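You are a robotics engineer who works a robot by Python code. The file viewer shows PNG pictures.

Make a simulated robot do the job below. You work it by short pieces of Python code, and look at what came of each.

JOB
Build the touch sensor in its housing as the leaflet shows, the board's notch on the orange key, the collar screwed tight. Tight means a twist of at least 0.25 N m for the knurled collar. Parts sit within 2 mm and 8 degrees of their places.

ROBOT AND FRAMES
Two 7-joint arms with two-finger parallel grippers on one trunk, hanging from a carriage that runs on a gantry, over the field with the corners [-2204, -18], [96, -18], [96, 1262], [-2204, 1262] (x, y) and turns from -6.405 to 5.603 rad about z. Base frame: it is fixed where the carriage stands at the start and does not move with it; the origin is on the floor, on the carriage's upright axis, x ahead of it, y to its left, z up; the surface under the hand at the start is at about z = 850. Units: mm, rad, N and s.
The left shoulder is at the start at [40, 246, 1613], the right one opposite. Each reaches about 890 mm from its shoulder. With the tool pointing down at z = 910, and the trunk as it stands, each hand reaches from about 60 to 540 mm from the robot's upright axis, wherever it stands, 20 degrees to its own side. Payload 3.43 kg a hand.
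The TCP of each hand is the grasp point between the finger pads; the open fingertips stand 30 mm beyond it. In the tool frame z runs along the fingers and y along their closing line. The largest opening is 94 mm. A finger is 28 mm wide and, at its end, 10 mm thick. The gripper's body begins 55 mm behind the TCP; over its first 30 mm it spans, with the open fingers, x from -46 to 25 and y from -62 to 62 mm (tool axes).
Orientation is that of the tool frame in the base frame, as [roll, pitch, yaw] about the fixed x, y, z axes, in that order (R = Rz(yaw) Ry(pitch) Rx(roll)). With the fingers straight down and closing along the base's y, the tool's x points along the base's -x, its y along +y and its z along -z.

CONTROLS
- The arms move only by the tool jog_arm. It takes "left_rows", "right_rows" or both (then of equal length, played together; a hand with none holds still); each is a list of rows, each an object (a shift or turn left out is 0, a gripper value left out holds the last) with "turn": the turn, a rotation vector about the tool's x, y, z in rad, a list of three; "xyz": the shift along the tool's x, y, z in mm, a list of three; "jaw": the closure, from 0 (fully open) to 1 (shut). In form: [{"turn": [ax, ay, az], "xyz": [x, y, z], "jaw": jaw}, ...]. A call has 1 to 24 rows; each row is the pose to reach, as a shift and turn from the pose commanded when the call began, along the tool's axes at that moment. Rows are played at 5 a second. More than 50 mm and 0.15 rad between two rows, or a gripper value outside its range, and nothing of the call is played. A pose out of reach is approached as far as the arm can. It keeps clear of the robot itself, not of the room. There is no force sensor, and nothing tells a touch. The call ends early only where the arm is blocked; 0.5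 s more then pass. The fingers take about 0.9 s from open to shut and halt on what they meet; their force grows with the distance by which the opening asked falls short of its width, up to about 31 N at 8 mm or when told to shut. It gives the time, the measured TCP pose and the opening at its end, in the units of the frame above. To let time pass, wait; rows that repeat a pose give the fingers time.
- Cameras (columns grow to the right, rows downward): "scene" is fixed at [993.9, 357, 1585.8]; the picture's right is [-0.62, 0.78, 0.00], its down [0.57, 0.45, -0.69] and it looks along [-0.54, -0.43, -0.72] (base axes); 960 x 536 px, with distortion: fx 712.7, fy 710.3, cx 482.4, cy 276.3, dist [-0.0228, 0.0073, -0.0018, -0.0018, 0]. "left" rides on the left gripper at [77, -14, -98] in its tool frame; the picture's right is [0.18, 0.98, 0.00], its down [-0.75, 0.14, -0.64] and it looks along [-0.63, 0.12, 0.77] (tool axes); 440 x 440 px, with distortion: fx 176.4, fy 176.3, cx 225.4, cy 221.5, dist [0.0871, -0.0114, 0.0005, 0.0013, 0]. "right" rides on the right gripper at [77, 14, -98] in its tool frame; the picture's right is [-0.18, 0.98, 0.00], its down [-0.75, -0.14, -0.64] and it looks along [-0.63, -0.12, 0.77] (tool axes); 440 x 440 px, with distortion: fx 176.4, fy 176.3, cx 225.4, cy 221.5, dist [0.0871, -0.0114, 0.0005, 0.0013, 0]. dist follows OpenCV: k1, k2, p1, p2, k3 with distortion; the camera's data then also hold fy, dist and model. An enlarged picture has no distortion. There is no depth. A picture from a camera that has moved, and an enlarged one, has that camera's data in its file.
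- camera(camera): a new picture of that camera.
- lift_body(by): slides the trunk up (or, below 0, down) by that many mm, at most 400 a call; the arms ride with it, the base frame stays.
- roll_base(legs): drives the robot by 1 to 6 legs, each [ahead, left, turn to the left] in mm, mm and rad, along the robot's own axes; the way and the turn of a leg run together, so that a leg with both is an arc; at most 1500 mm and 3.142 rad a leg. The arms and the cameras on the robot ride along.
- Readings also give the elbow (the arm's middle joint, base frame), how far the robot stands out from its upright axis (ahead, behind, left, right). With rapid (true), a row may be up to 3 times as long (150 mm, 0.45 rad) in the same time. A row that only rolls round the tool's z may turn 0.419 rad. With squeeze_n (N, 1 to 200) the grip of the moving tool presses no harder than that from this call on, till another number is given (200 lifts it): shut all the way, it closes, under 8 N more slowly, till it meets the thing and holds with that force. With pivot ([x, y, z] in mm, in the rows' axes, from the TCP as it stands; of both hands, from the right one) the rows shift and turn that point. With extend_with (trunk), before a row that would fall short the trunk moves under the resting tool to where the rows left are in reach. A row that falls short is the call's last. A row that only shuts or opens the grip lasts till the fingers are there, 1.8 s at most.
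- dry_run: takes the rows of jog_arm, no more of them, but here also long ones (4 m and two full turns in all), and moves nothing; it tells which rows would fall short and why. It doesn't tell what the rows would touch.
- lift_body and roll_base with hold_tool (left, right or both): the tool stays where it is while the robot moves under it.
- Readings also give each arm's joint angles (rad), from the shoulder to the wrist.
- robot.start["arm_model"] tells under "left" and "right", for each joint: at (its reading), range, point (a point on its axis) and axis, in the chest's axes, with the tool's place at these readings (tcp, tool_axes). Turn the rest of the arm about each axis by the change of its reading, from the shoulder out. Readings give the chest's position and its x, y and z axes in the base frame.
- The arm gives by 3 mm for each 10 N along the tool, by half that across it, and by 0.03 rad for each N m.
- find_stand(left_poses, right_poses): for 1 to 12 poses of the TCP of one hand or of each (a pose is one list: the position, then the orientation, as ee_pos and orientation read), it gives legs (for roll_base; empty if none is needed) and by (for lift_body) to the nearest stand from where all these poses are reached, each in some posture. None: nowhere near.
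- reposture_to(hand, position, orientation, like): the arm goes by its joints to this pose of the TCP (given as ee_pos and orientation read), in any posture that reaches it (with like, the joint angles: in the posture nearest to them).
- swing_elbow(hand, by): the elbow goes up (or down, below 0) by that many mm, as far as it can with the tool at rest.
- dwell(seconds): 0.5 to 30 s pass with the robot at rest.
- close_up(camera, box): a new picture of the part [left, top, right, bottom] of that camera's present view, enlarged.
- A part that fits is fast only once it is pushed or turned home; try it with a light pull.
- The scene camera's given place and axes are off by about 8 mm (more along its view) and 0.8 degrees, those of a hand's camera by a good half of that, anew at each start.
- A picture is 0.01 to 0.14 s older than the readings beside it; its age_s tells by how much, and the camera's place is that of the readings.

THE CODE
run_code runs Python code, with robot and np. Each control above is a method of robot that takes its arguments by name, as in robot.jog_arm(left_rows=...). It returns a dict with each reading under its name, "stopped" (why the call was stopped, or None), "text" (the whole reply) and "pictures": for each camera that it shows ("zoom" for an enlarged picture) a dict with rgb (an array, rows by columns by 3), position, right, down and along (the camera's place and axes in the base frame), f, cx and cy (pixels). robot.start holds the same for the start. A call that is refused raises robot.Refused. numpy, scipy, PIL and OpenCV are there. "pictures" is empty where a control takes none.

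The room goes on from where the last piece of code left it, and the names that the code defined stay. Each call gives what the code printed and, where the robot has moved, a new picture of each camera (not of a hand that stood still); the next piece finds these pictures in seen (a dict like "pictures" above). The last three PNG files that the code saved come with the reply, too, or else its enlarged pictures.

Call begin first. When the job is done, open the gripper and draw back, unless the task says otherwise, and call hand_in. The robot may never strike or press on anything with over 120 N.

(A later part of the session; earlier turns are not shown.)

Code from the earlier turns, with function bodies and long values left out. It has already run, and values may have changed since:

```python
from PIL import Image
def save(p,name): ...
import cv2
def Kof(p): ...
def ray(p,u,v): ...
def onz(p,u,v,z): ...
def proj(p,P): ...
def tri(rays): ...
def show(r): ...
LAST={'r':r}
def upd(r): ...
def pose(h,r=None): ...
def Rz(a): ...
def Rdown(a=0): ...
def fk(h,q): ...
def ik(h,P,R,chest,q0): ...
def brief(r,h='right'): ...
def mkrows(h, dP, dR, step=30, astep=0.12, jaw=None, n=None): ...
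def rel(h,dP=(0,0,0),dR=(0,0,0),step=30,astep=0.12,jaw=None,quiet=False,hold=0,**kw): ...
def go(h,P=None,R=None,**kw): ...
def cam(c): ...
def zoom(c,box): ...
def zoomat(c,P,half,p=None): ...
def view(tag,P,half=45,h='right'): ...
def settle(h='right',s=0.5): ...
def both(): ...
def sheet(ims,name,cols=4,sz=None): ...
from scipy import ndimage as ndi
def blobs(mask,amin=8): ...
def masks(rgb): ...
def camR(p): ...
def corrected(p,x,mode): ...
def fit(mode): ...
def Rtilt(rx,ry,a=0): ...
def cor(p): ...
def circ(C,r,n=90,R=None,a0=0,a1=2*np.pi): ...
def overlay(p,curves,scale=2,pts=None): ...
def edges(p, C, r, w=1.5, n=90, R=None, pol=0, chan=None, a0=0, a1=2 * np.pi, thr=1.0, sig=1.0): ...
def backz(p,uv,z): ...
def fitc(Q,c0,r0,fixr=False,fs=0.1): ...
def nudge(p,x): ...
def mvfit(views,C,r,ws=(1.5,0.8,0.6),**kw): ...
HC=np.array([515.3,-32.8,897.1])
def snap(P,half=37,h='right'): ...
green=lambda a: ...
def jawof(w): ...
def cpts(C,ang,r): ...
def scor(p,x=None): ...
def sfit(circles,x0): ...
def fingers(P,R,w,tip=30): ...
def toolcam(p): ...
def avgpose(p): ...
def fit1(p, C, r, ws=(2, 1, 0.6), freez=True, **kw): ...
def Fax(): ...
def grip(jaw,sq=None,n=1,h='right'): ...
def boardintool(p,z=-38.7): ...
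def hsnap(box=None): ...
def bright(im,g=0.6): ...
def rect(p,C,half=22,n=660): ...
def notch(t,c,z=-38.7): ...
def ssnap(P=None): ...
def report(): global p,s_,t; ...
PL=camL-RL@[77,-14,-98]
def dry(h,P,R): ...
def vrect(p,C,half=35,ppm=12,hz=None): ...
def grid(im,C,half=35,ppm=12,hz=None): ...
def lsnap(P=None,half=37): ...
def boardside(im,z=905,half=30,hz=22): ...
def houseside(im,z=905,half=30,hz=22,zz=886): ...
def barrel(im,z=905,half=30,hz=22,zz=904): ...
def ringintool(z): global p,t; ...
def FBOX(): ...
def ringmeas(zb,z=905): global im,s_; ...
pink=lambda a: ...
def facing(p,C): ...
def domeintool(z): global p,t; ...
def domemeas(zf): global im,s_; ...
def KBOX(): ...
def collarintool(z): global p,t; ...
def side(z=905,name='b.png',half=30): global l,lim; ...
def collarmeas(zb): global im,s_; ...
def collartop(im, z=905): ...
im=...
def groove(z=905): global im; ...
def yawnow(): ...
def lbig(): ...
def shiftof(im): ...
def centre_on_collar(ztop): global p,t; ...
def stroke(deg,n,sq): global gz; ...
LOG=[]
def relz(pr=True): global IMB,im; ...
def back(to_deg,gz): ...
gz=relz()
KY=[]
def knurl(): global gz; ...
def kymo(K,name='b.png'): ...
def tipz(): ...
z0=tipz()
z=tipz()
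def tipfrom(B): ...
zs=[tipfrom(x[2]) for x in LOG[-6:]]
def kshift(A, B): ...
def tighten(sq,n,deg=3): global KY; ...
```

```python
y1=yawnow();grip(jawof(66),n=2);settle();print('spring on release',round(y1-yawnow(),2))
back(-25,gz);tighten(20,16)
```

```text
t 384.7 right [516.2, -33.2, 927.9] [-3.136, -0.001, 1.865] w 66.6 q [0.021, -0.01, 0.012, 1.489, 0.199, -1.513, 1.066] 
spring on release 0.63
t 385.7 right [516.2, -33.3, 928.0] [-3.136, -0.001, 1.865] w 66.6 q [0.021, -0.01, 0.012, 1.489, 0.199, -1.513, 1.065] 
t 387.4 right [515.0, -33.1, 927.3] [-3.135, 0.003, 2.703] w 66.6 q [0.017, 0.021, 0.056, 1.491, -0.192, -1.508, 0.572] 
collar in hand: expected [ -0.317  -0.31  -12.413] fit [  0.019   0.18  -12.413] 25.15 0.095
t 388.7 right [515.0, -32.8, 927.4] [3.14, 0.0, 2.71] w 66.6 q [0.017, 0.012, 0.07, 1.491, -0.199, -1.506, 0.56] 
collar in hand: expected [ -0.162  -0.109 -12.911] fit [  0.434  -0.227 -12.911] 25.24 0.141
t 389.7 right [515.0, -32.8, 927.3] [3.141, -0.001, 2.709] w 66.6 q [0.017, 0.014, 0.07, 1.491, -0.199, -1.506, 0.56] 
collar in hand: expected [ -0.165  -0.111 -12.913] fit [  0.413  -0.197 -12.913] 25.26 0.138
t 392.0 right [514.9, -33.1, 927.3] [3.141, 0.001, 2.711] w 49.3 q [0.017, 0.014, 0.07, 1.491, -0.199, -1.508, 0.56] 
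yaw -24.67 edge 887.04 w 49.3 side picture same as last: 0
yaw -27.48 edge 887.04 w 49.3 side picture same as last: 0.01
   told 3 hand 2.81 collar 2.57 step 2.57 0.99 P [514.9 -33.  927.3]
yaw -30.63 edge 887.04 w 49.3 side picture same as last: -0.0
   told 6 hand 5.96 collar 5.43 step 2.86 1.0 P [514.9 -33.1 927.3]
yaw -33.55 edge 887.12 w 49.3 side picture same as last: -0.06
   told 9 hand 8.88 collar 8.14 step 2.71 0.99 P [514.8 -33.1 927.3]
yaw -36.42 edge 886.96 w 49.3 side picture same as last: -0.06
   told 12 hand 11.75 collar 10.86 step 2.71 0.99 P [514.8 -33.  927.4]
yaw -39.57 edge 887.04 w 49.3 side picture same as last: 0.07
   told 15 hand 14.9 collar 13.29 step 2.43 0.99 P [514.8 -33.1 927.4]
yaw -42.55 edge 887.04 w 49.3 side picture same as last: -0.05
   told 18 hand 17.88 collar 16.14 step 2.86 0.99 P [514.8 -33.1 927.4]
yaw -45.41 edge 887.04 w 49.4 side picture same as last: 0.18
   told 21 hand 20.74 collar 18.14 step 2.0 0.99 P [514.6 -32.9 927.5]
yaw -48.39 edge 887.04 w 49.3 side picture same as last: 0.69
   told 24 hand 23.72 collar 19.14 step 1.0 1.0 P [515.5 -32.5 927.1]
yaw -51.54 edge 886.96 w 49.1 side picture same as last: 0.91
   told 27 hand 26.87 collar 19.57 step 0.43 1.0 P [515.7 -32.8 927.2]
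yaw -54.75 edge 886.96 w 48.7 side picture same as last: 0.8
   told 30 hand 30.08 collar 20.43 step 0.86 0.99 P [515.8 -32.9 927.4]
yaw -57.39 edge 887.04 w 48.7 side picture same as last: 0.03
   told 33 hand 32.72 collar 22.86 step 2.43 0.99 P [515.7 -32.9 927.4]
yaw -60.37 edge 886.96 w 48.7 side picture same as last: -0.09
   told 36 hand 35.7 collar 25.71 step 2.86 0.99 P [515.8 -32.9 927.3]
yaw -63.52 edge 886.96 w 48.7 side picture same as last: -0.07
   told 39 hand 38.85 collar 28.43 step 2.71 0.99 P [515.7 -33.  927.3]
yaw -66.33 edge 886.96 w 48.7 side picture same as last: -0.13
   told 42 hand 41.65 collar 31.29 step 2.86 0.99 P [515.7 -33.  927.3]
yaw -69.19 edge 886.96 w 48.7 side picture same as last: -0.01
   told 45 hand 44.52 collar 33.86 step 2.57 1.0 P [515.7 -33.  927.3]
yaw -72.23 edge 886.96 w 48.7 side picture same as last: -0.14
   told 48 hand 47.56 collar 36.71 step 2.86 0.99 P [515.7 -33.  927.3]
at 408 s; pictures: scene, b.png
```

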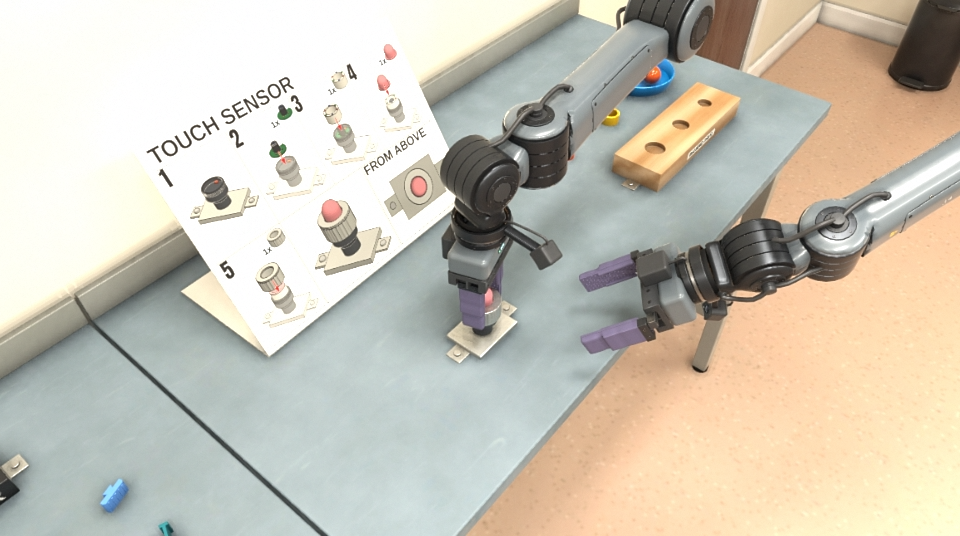

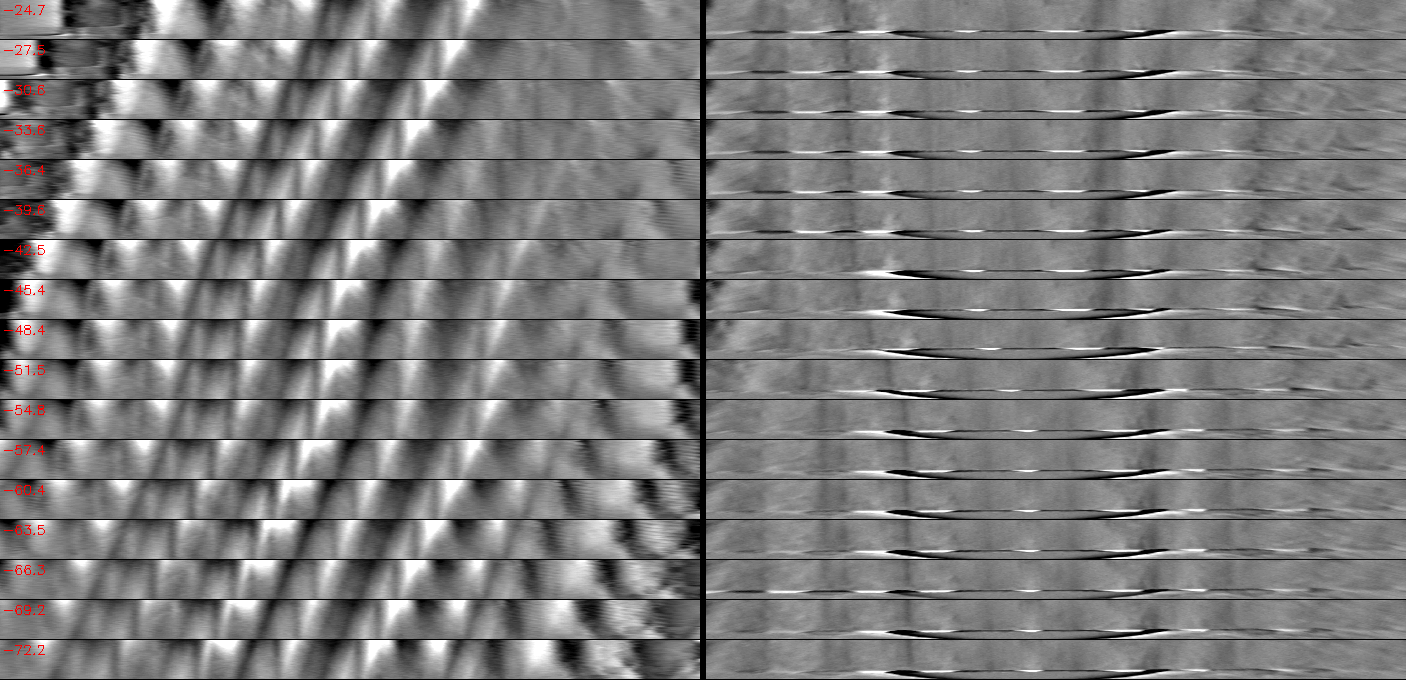

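```python
def wide():
    p=zoom('right',[120,70,320,270]);p['tool']=pose('right');return p
def turn_between(pa,pb):
    # turn of the hand between two pictures, from the bolted base plate and table
    out=[]
    for q in(pa,pb):
        t=toolcam(q);out.append(rect(t,[0,0,856-927.3],70,840).mean(2).astype(np.float32))
    g=np.linspace(-70,70,840);X,Y=np.meshgrid(g,g)
    m=((Y<-8)&(Y>-50)&(np.hypot(X,Y+15)>36)&(np.abs(X)<66)).astype(np.uint8)
    hp=lambda a:cv2.GaussianBlur(a,(0,0),2)-cv2.GaussianBlur(a,(0,0),14)
    W=np.eye(2,3,dtype=np.float32);cc,W=cv2.findTransformECC(hp(out[0]),hp(out[1]),W,cv2.MOTION_EUCLIDEAN,(3,200,1e-7),m,1)
    return np.degrees(np.arctan2(W[1,0],W[0,0])),cc,out,m
settle();pa=wide();y1=yawnow();q1=LAST['r']['right_joint angles'];knurl()
grip(jawof(66),n=2);settle();pb=wide();knurl();print('spring by readings',round(y1-yawnow(),2),q1,LAST['r']['right_joint angles'])
a,cc,out,m=turn_between(pa,pb);print('by camera',a,cc,'=> N m',abs(np.radians(a))/0.03,'collar moved',kshift(KY[-2]['s1'],KY[-1]['s1']))
sheet([np.dstack([o.astype(np.uint8),o.astype(np.uint8),(o*(1-0.4*m)).astype(np.uint8)]) for o in out],'a.png',2,(600,600))
```

```text
yaw -72.74 edge 886.96 w 48.7 side picture same as last: 0.93
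t 409.8 right [517.5, -31.2, 926.9] [-3.14, -0.003, 1.873] w 65.5 q [0.023, -0.016, 0.014, 1.487, 0.222, -1.511, 1.031] 
yaw -72.69 edge 886.96 w 65.5 side picture same as last: 1.0
spring by readings -0.06 [0.021, -0.016, 0.016, 1.489, 0.22, -1.511, 1.031] [0.023, -0.016, 0.014, 1.487, 0.222, -1.511, 1.031]
by camera -0.018969381 0.9917416669303286 => N m 0.011035939 collar moved (np.float64(0.0), np.float64(0.9985047416750287))
at 410 s; pictures: scene, right, a.png
```

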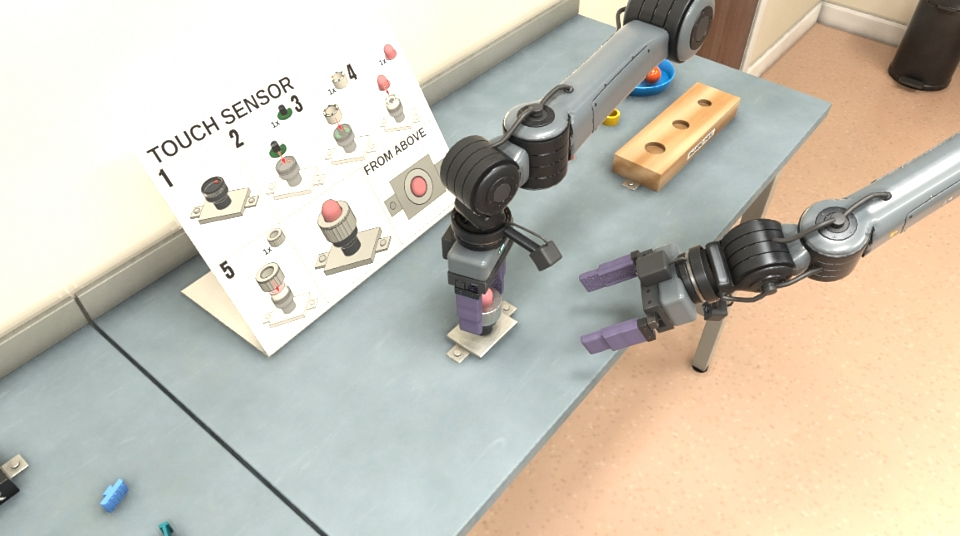

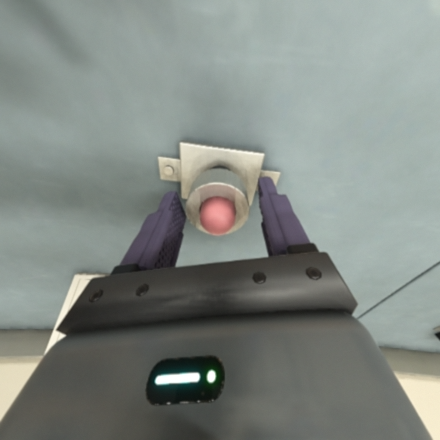

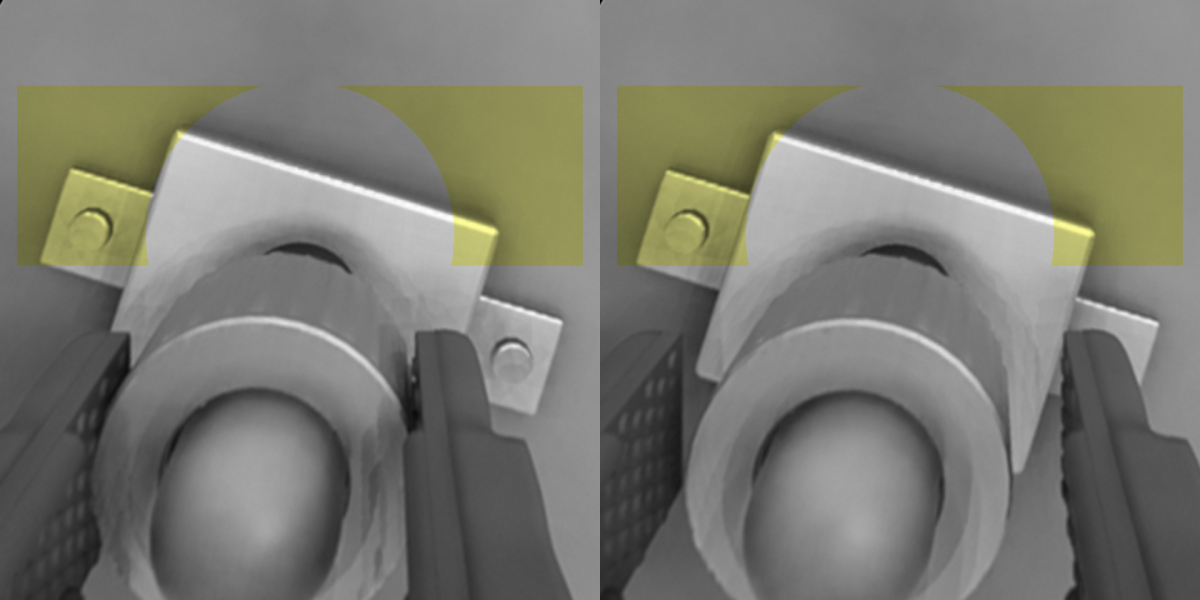

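```python
back(-30,gz);tighten(27,10)
```

```text
t 410.8 right [517.3, -31.4, 926.8] [-3.14, -0.003, 1.873] w 65.5 q [0.023, -0.016, 0.014, 1.487, 0.222, -1.511, 1.031] 
t 412.3 right [516.1, -32.0, 927.5] [-3.136, 0.001, 2.616] w 65.5 q [0.016, 0.012, 0.052, 1.494, -0.124, -1.513, 0.595] 
collar in hand: expected [ -0.427  -0.747 -13.166] fit [  0.48    0.07  -13.166] 25.18 0.131
t 413.4 right [515.8, -32.4, 926.2] [3.14, 0.004, 2.616] w 65.5 q [0.014, 0.007, 0.063, 1.496, -0.127, -1.503, 0.59] 
collar in hand: expected [ -0.288  -0.35  -12.022] fit [ -0.047   0.109 -12.022] 25.14 0.115
t 414.5 right [514.5, -35.3, 926.6] [3.135, -0.005, 2.616] w 65.5 q [0.016, 0.002, 0.075, 1.494, -0.133, -1.51, 0.583] 
collar in hand: expected [ -0.649   1.621 -12.379] fit [  0.3     1.212 -12.379] 25.11 0.179
t 416.7 right [514.6, -32.8, 926.1] [3.134, -0.006, 2.62] w 48.8 q [0.016, 0.002, 0.072, 1.492, -0.133, -1.51, 0.583] 
yaw -29.89 edge 886.96 w 48.8 side picture same as last: 0
yaw -32.75 edge 886.88 w 48.8 side picture same as last: -0.09
   told 3 hand 2.86 collar 2.29 step 2.29 0.99 P [514.5 -32.7 926.1]
yaw -35.73 edge 887.04 w 48.8 side picture same as last: -0.35
   told 6 hand 5.84 collar 5.43 step 3.14 0.99 P [514.5 -32.8 926.1]
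yaw -38.65 edge 887.04 w 48.8 side picture same as last: -0.31
   told 9 hand 8.77 collar 8.29 step 2.86 0.99 P [514.5 -32.8 926.1]
yaw -41.8 edge 886.96 w 48.8 side picture same as last: -0.36
   told 12 hand 11.92 collar 11.29 step 3.0 0.98 P [514.5 -32.8 926.1]
yaw -44.55 edge 887.04 w 48.8 side picture same as last: -0.28
   told 15 hand 14.67 collar 13.86 step 2.57 0.98 P [514.5 -32.8 926.1]
yaw -47.65 edge 886.96 w 48.8 side picture same as last: -0.42
   told 18 hand 17.76 collar 17.0 step 3.14 0.99 P [514.5 -32.7 926.1]
yaw -50.51 edge 886.96 w 48.8 side picture same as last: -0.38
   told 21 hand 20.63 collar 19.71 step 2.71 0.99 P [514.4 -32.7 926.1]
yaw -53.43 edge 886.96 w 48.8 side picture same as last: -0.39
   told 24 hand 23.55 collar 22.57 step 2.86 0.99 P [514.4 -32.7 926.1]
yaw -56.3 edge 886.96 w 48.9 side picture same as last: -0.3
   told 27 hand 26.41 collar 25.29 step 2.71 0.99 P [514.5 -32.7 926.1]
yaw -59.34 edge 886.88 w 48.9 side picture same as last: -0.32
   told 30 hand 29.45 collar 28.0 step 2.71 1.0 P [514.4 -32.7 926.1]
at 426 s; pictures: scene, right, b.png
```

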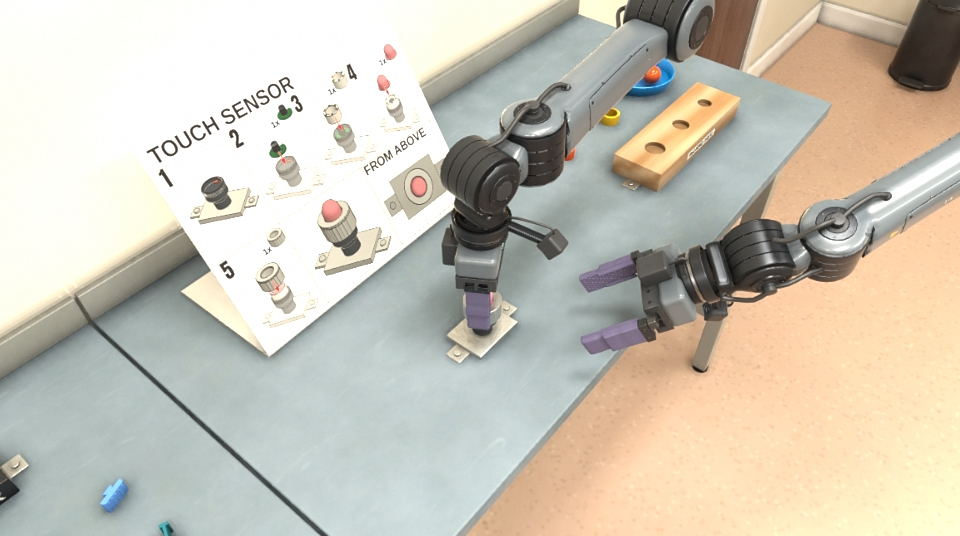

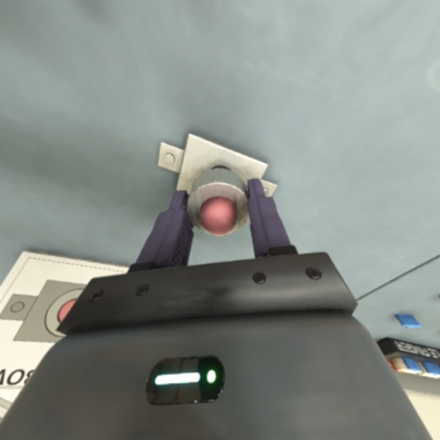

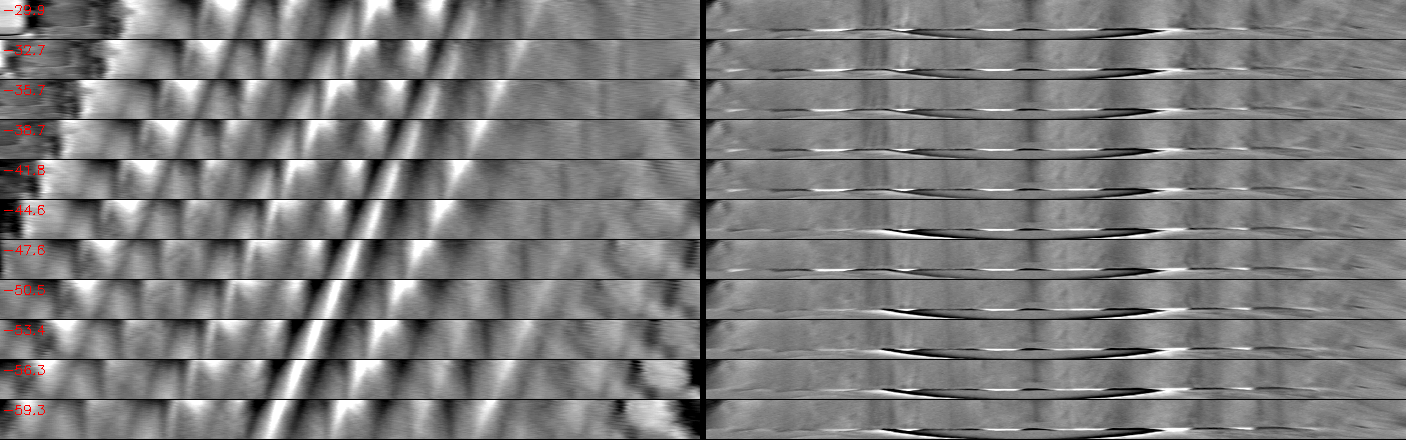

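```python
def tighten(sq,n,deg=3,stop=99):
    global KY
    KY=[];grip(1,sq,4);settle();knurl();y0=KY[0]['yaw'];tot=0;still=0
    for k in range(1,n+1):
        r=rel('right',[0,0,-0.01],[0,0,-np.radians(deg)],astep=0.03,hold=2,quiet=True);knurl()
        d,c=kshift(KY[-2]['s1'],KY[-1]['s1']);tot+=d
        print('   told',k*deg,'hand',round(y0-KY[-1]['yaw'],2),'collar',round(tot,2),'step',round(d,2),round(c,2),'P',KY[-1]['P'])
        still=still+1 if d<0.25*deg else 0
        if r['stopped'] or still>=stop: print(r['stopped']);break
    kymo(KY)
settle();back(-30,gz);tighten(16,11)
```

```text
t 427.8 right [515.4, -32.5, 925.7] [3.138, -0.003, 2.091] w 65.8 q [0.014, -0.012, 0.033, 1.496, 0.134, -1.508, 0.883] 
t 428.9 right [517.3, -33.4, 927.2] [3.141, -0.002, 2.614] w 65.8 q [0.016, 0.005, 0.061, 1.494, -0.112, -1.511, 0.576] 
collar in hand: expected [ -1.272   0.046 -12.93 ] fit [ -0.115   1.05  -12.93 ] 25.18 0.141
t 430.2 right [515.1, -33.3, 926.0] [3.14, -0.001, 2.622] w 65.8 q [0.014, 0.005, 0.061, 1.494, -0.113, -1.51, 0.572] 
collar in hand: expected [ -0.184   0.015 -12.046] fit [ -0.018   0.649 -12.046] 25.07 0.154
t 431.2 right [515.2, -33.4, 926.1] [3.14, -0.001, 2.622] w 65.8 q [0.016, 0.005, 0.061, 1.494, -0.113, -1.51, 0.572] 
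collar in hand: expected [ -0.159  -0.029 -12.046] fit [  0.068   0.617 -12.046] 25.09 0.109
t 433.9 right [515.4, -33.2, 926.1] [3.14, -0.003, 2.622] w 48.8 q [0.017, 0.005, 0.063, 1.492, -0.115, -1.511, 0.571] 
yaw -29.77 edge 886.96 w 48.8 side picture same as last: 0
yaw -32.58 edge 886.96 w 49.0 side picture same as last: 0.98
   told 3 hand 2.81 collar 0.14 step 0.14 1.0 P [517.  -33.3 925.6]
yaw -35.44 edge 886.88 w 49.0 side picture same as last: 0.8
   told 6 hand 5.67 collar 0.86 step 0.71 1.0 P [517.3 -33.5 925.6]
yaw -38.48 edge 886.88 w 48.9 side picture same as last: 0.69
   told 9 hand 8.71 collar 1.86 step 1.0 1.0 P [516.7 -33.1 925.5]
yaw -41.52 edge 886.96 w 49.0 side picture same as last: 0.6
   told 12 hand 11.75 collar 3.0 step 1.14 1.0 P [516.5 -32.9 925.5]
yaw -44.38 edge 886.88 w 49.5 side picture same as last: 0.72
   told 15 hand 14.61 collar 3.86 step 0.86 1.0 P [515.6 -33.1 926.5]
yaw -47.53 edge 886.88 w 49.5 side picture same as last: 0.68
   told 18 hand 17.76 collar 4.71 step 0.86 1.0 P [515.6 -33.1 926.5]
yaw -50.45 edge 886.96 w 49.5 side picture same as last: 0.86
   told 21 hand 20.68 collar 5.29 step 0.57 1.0 P [516.5 -32.7 925.9]
yaw -53.43 edge 886.96 w 49.5 side picture same as last: 0.83
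   told 24 hand 23.66 collar 6.0 step 0.71 1.0 P [516.5 -32.7 925.8]
yaw -56.58 edge 886.88 w 49.3 side picture same as last: 0.91
   told 27 hand 26.81 collar 6.43 step 0.43 1.0 P [516.4 -32.7 925.8]
yaw -59.68 edge 886.96 w 49.4 side picture same as last: 0.98
   told 30 hand 29.91 collar 6.57 step 0.14 1.0 P [516.1 -32.2 925.9]
yaw -62.72 edge 886.96 w 48.8 side picture same as last: 0.99
   told 33 hand 32.95 collar 6.71 step 0.14 1.0 P [516.9 -31.7 927.2]
at 444 s; pictures: scene, right, b.png
```

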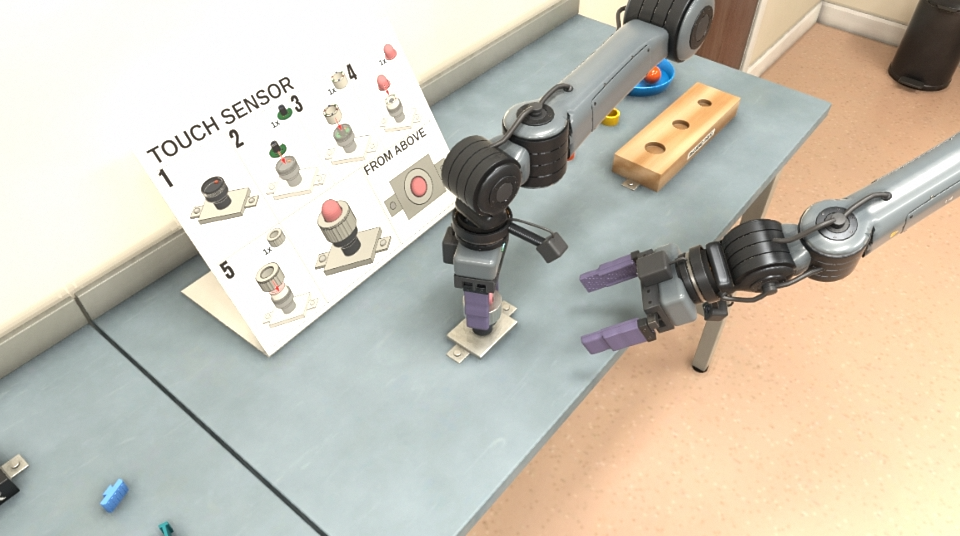

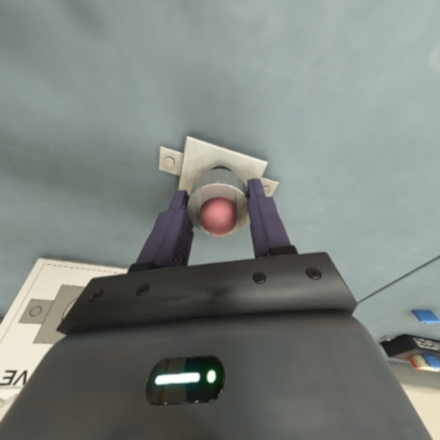

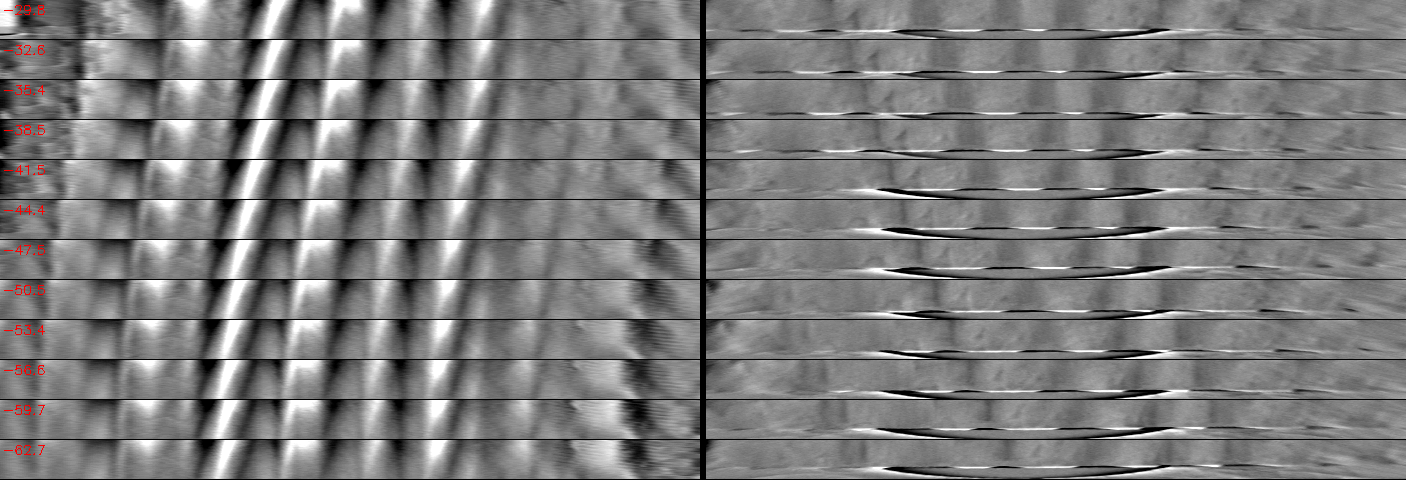

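```python
back(-28,gz);tighten(200,16,stop=2)
```

```text
t 445.4 right [515.5, -34.0, 926.7] [-3.141, 0.0, 2.04] w 65.9 q [0.016, -0.012, 0.021, 1.492, 0.18, -1.508, 0.902] 
t 446.9 right [514.9, -32.5, 925.5] [-3.141, 0.002, 2.657] w 65.9 q [0.012, 0.009, 0.058, 1.496, -0.112, -1.506, 0.538] 
collar in hand: expected [  0.205   0.011 -11.559] fit [ -0.035   0.738 -11.559] 24.96 0.143
t 447.8 right [514.3, -32.6, 927.3] [3.138, -0.004, 2.656] w 65.9 q [0.014, 0.002, 0.066, 1.497, -0.115, -1.515, 0.532] 
collar in hand: expected [  0.802   0.687 -12.754] fit [  0.884   0.254 -12.754] 25.09 0.131
t 448.8 right [517.0, -32.8, 927.2] [3.141, 0.002, 2.654] w 65.9 q [0.014, 0.009, 0.056, 1.496, -0.11, -1.508, 0.539] 
collar in hand: expected [ -1.317  -1.143 -12.834] fit [ -0.24   -0.306 -12.834] 25.08 0.142
t 450.7 right [516.4, -33.4, 926.8] [3.141, 0.002, 2.656] w 49.1 q [0.014, 0.009, 0.056, 1.497, -0.11, -1.51, 0.539] 
yaw -27.82 edge 886.96 w 49.1 side picture same as last: 0
yaw -29.89 edge 886.88 w 49.1 side picture same as last: 0.54
   told 3 hand 2.06 collar 1.14 step 1.14 1.0 P [516.4 -33.4 926.8]
yaw -33.09 edge 886.96 w 49.1 side picture same as last: 0.51
   told 6 hand 5.27 collar 2.43 step 1.29 1.0 P [516.4 -33.4 926.8]
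yaw -36.19 edge 886.88 w 49.2 side picture same as last: 0.68
   told 9 hand 8.37 collar 3.29 step 0.86 1.0 P [515.9 -33.1 926.8]
yaw -39.45 edge 886.88 w 48.6 side picture same as last: 0.86
   told 12 hand 11.63 collar 3.86 step 0.57 1.0 P [515.9 -33.1 926.8]
yaw -42.66 edge 886.88 w 48.7 side picture same as last: 0.9
   told 15 hand 14.84 collar 4.29 step 0.43 1.0 P [516.  -33.1 926.8]
None
at 456 s; pictures: scene, right, b.png
```

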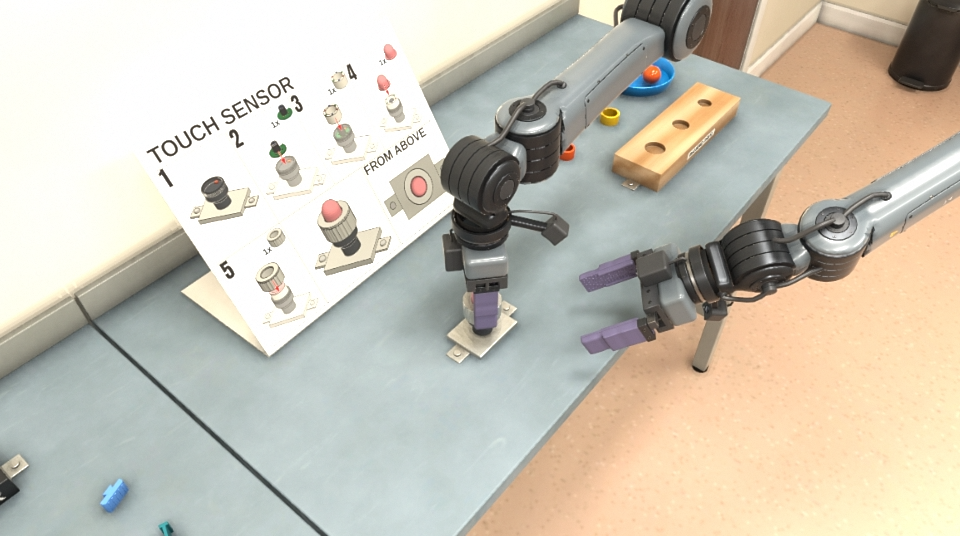

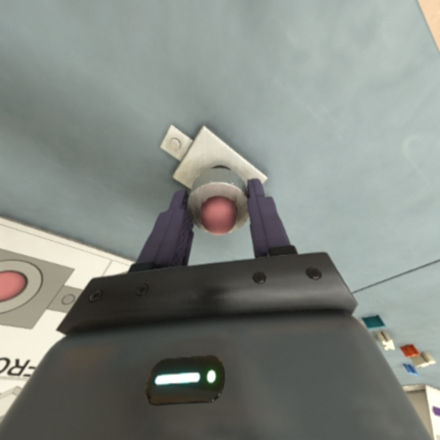

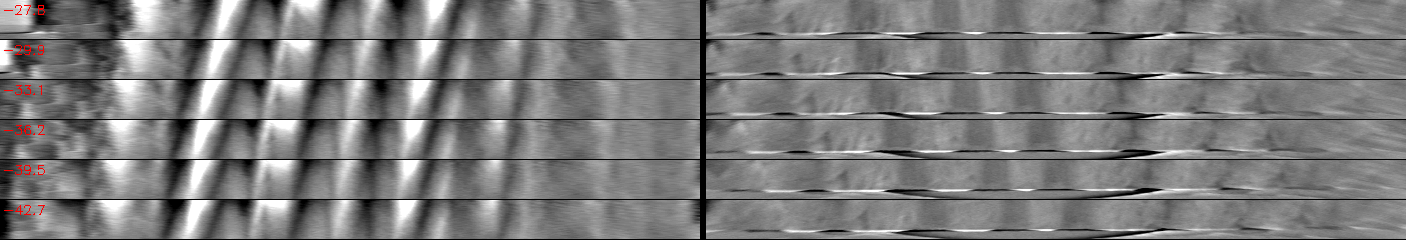

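```python
grip(jawof(70),n=2)
rel('right',[0,0,65],step=10)
go('right',[470,-40,1000],Rdown(0),step=20,jaw=0)
settle(s=2);relz()
Image.fromarray(grid(bright(IMB),[0,0,900],30,12,40)).save('b.png')
s_=ssnap(HC+[0,0,5]);save(s_,'a.png')
go('right',[575,-40,1000],Rdown(0),step=20)
p=snap(HC+[0,0,10],55)
Image.fromarray(overlay(p,[circ([HC[0],HC[1],914.5],25)],2)).save('c.png')
```

```text
t 456.7 right [517.9, -31.7, 928.2] [-3.14, -0.002, 2.397] w 69.7 q [0.017, -0.002, 0.044, 1.494, 0.017, -1.515, 0.684] 
t 458.6 right [517.5, -33.0, 991.5] [-3.14, -0.002, 2.397] w 69.7 q [0.005, 0.002, 0.038, 1.684, 0.026, -1.693, 0.681] 
t 460.4 right [468.8, -38.6, 1000.9] [3.141, 0.003, 3.134] w 93.4 q [-0.113, -0.086, 0.204, 1.843, -0.401, -1.724, 0.19] 
yaw -0.32 bottom edge 886.88 cam shift 1.42 -0.25 0.998
t 464.0 right [573.9, -40.6, 998.7] [-3.14, 0.0, -3.137] w 93.4 q [0.19, -0.01, 0.148, 1.491, -0.353, -1.682, 0.204]
at 464 s; pictures: scene, right, b.png, a.png, c.png
```

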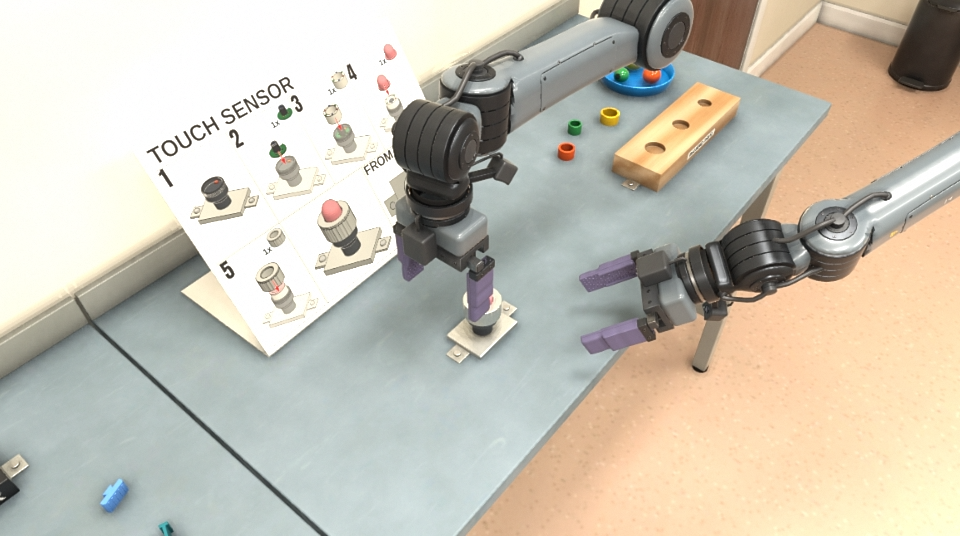

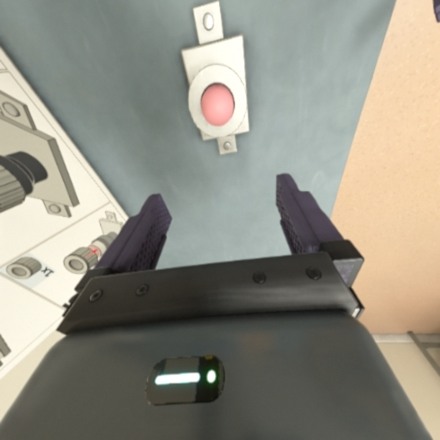

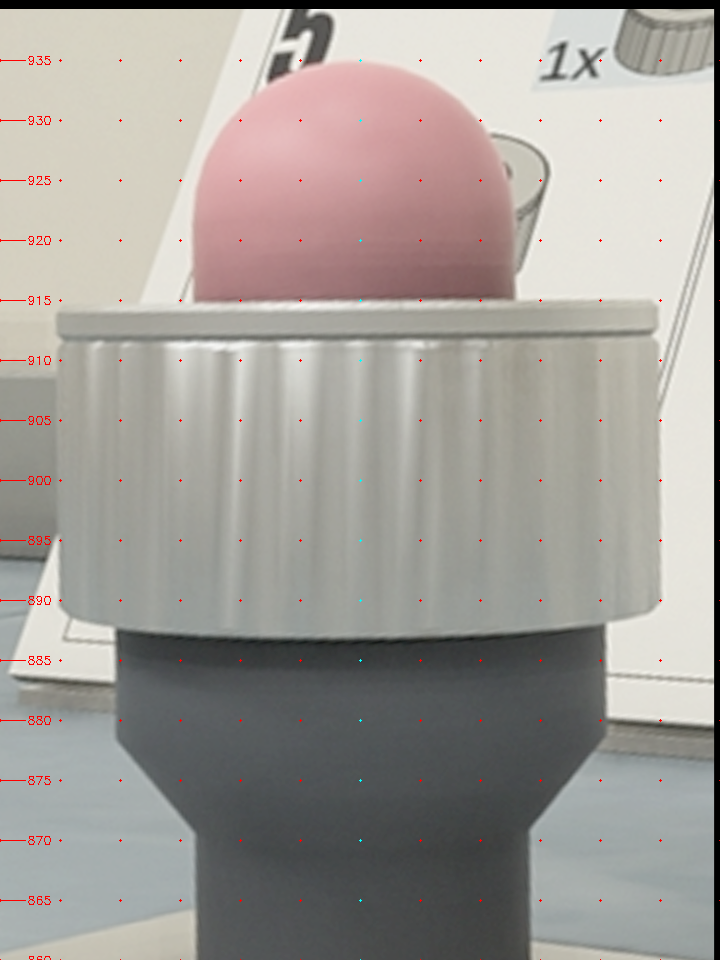

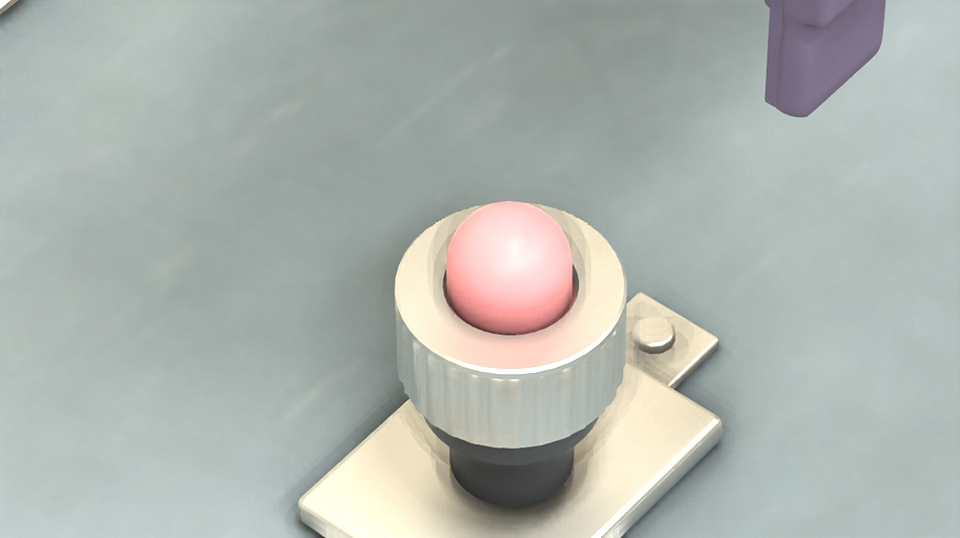

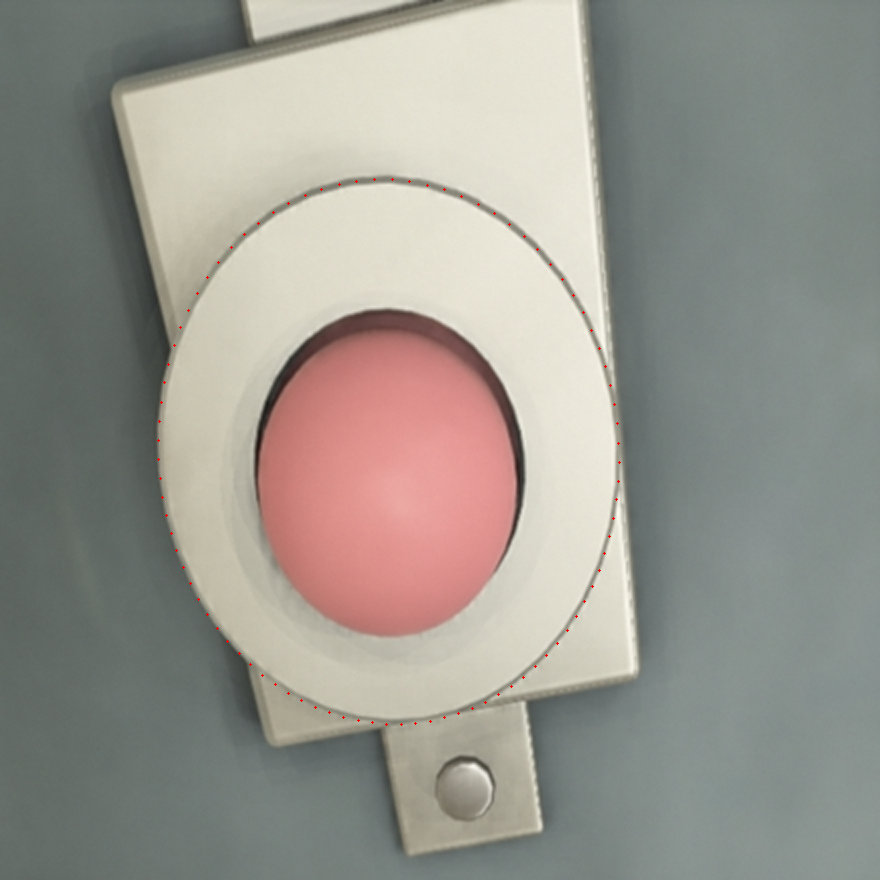

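```python
go('left',PL+[0,140,70],step=25)
r=upd(robot.lift_body(by=100));brief(r)
go('right',[440,10,1100],step=25)
settle(s=2)
e=cam('scene');save(ssnap(HC+[0,0,5]),'b.png')
sheet([robot.start['pictures']['scene'],e],'a.png',1)
print(LAST['r']['text'])
```

```text
t 466.3 left [436.3, 242.3, 997.6] [-3.141, 1.015, 2.18] w 93.6 q [-0.353, 0.14, -0.271, 1.798, -0.628, -0.414, -0.072] 
t 468.0 right [573.6, -41.3, 1098.0] [-3.14, 0.0, -3.137] w 93.4 q [0.195, -0.014, 0.162, 1.484, -0.417, -1.682, 0.255] 
t 469.7 right [442.2, 10.5, 1101.0] [-3.14, 0.002, -3.137] w 93.4 q [-0.202, -0.075, 0.063, 1.918, -0.422, -1.721, 0.339] 
time_s: 471.7
left_ee_pos: [437.0, 241.7, 1098.2]
left_orientation: [3.14, 1.015, 2.18]
left_width: 93.6
left_joint angles: [-0.353, 0.138, -0.267, 1.799, -0.63, -0.415, -0.072]
left_elbow: [34.4, 514.1, 1281.0]
right_ee_pos: [441.7, 10.0, 1101.4]
right_orientation: [-3.14, 0.0, -3.137]
right_width: 93.4
right_joint angles: [-0.202, -0.079, 0.066, 1.918, -0.424, -1.724, 0.335]
right_elbow: [84.8, 9.6, 1272.8]
trunk travel left (down, up): [-761.0, 20.0]
robot x, y, heading: [81.6, 235.6, 0.001]
stands out: [420.0, 116.0, 347.0, 308.0]
chest position: [81.4, 230.5, 1608.2]
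chest axes: [[1.0, -0.0006, 0.0], [0.0006, 1.0, 0.0], [0.0, 0.0, 1.0]]
at 472 s; pictures: scene, right, left, b.png, a.png
```

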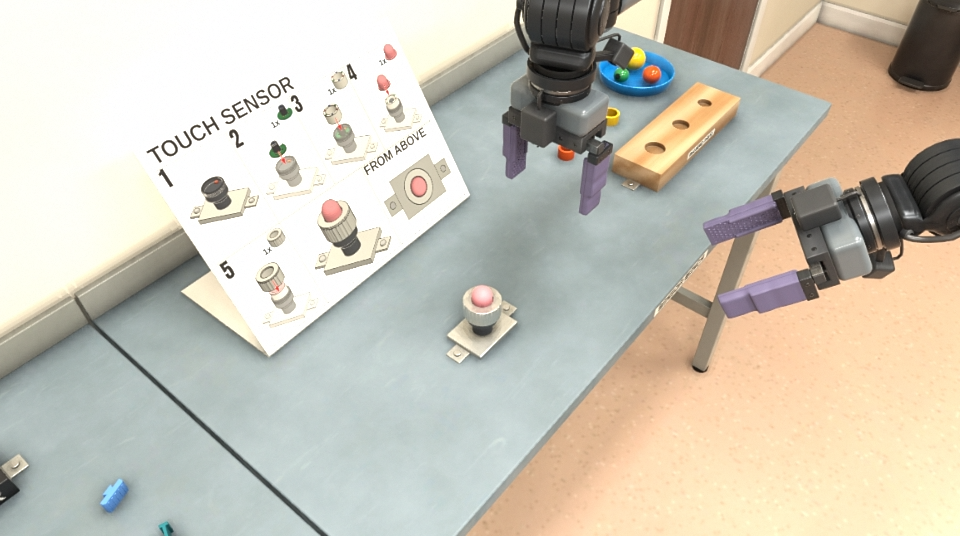

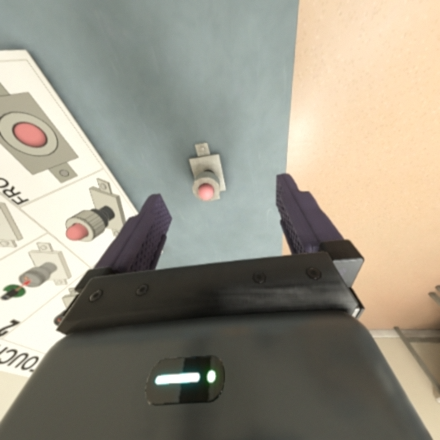

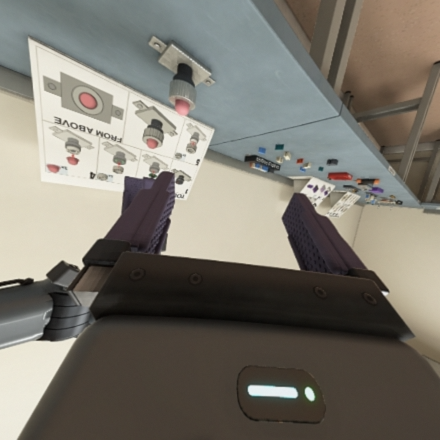

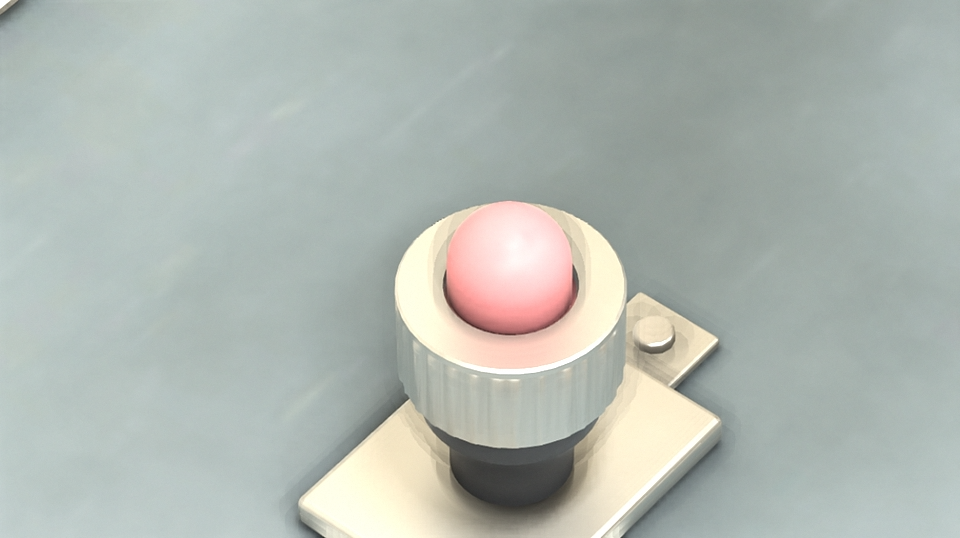

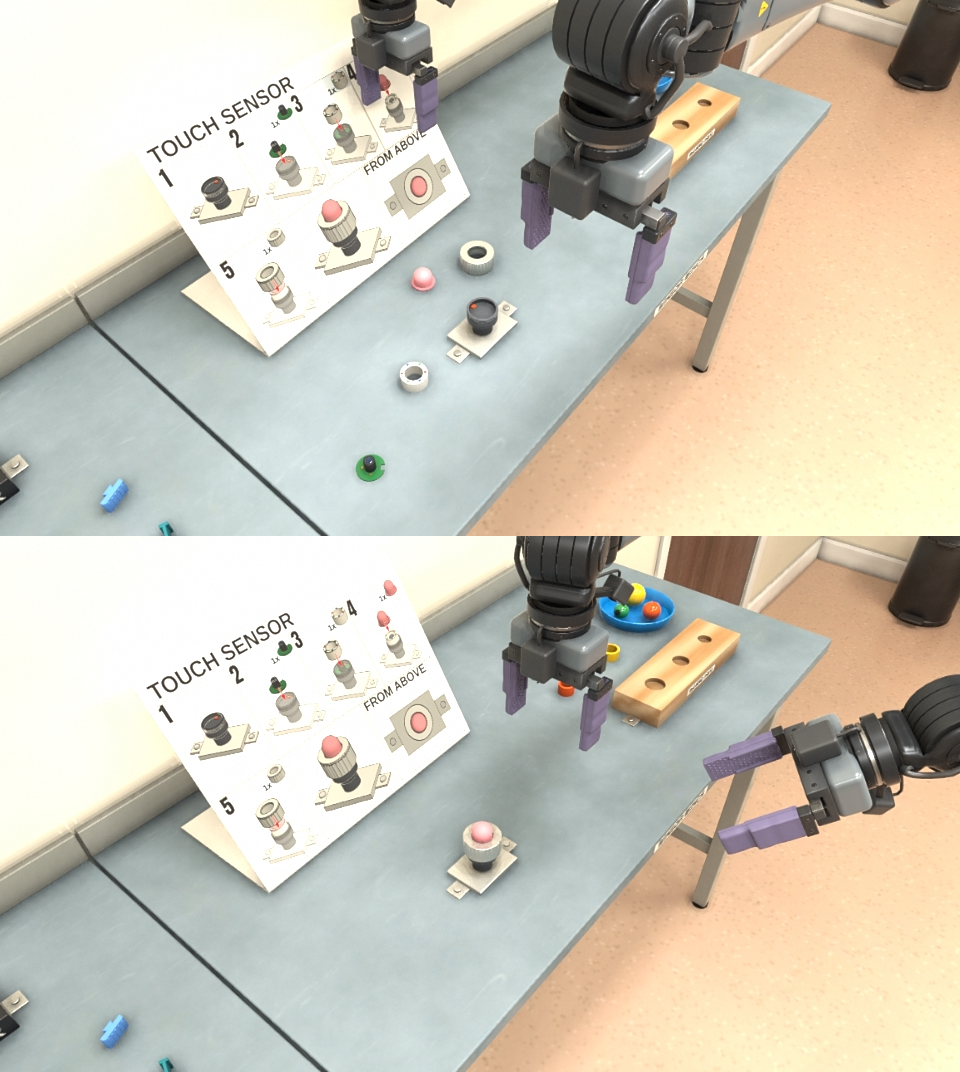

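Request:
hand_in()

```text
Handed in.
```

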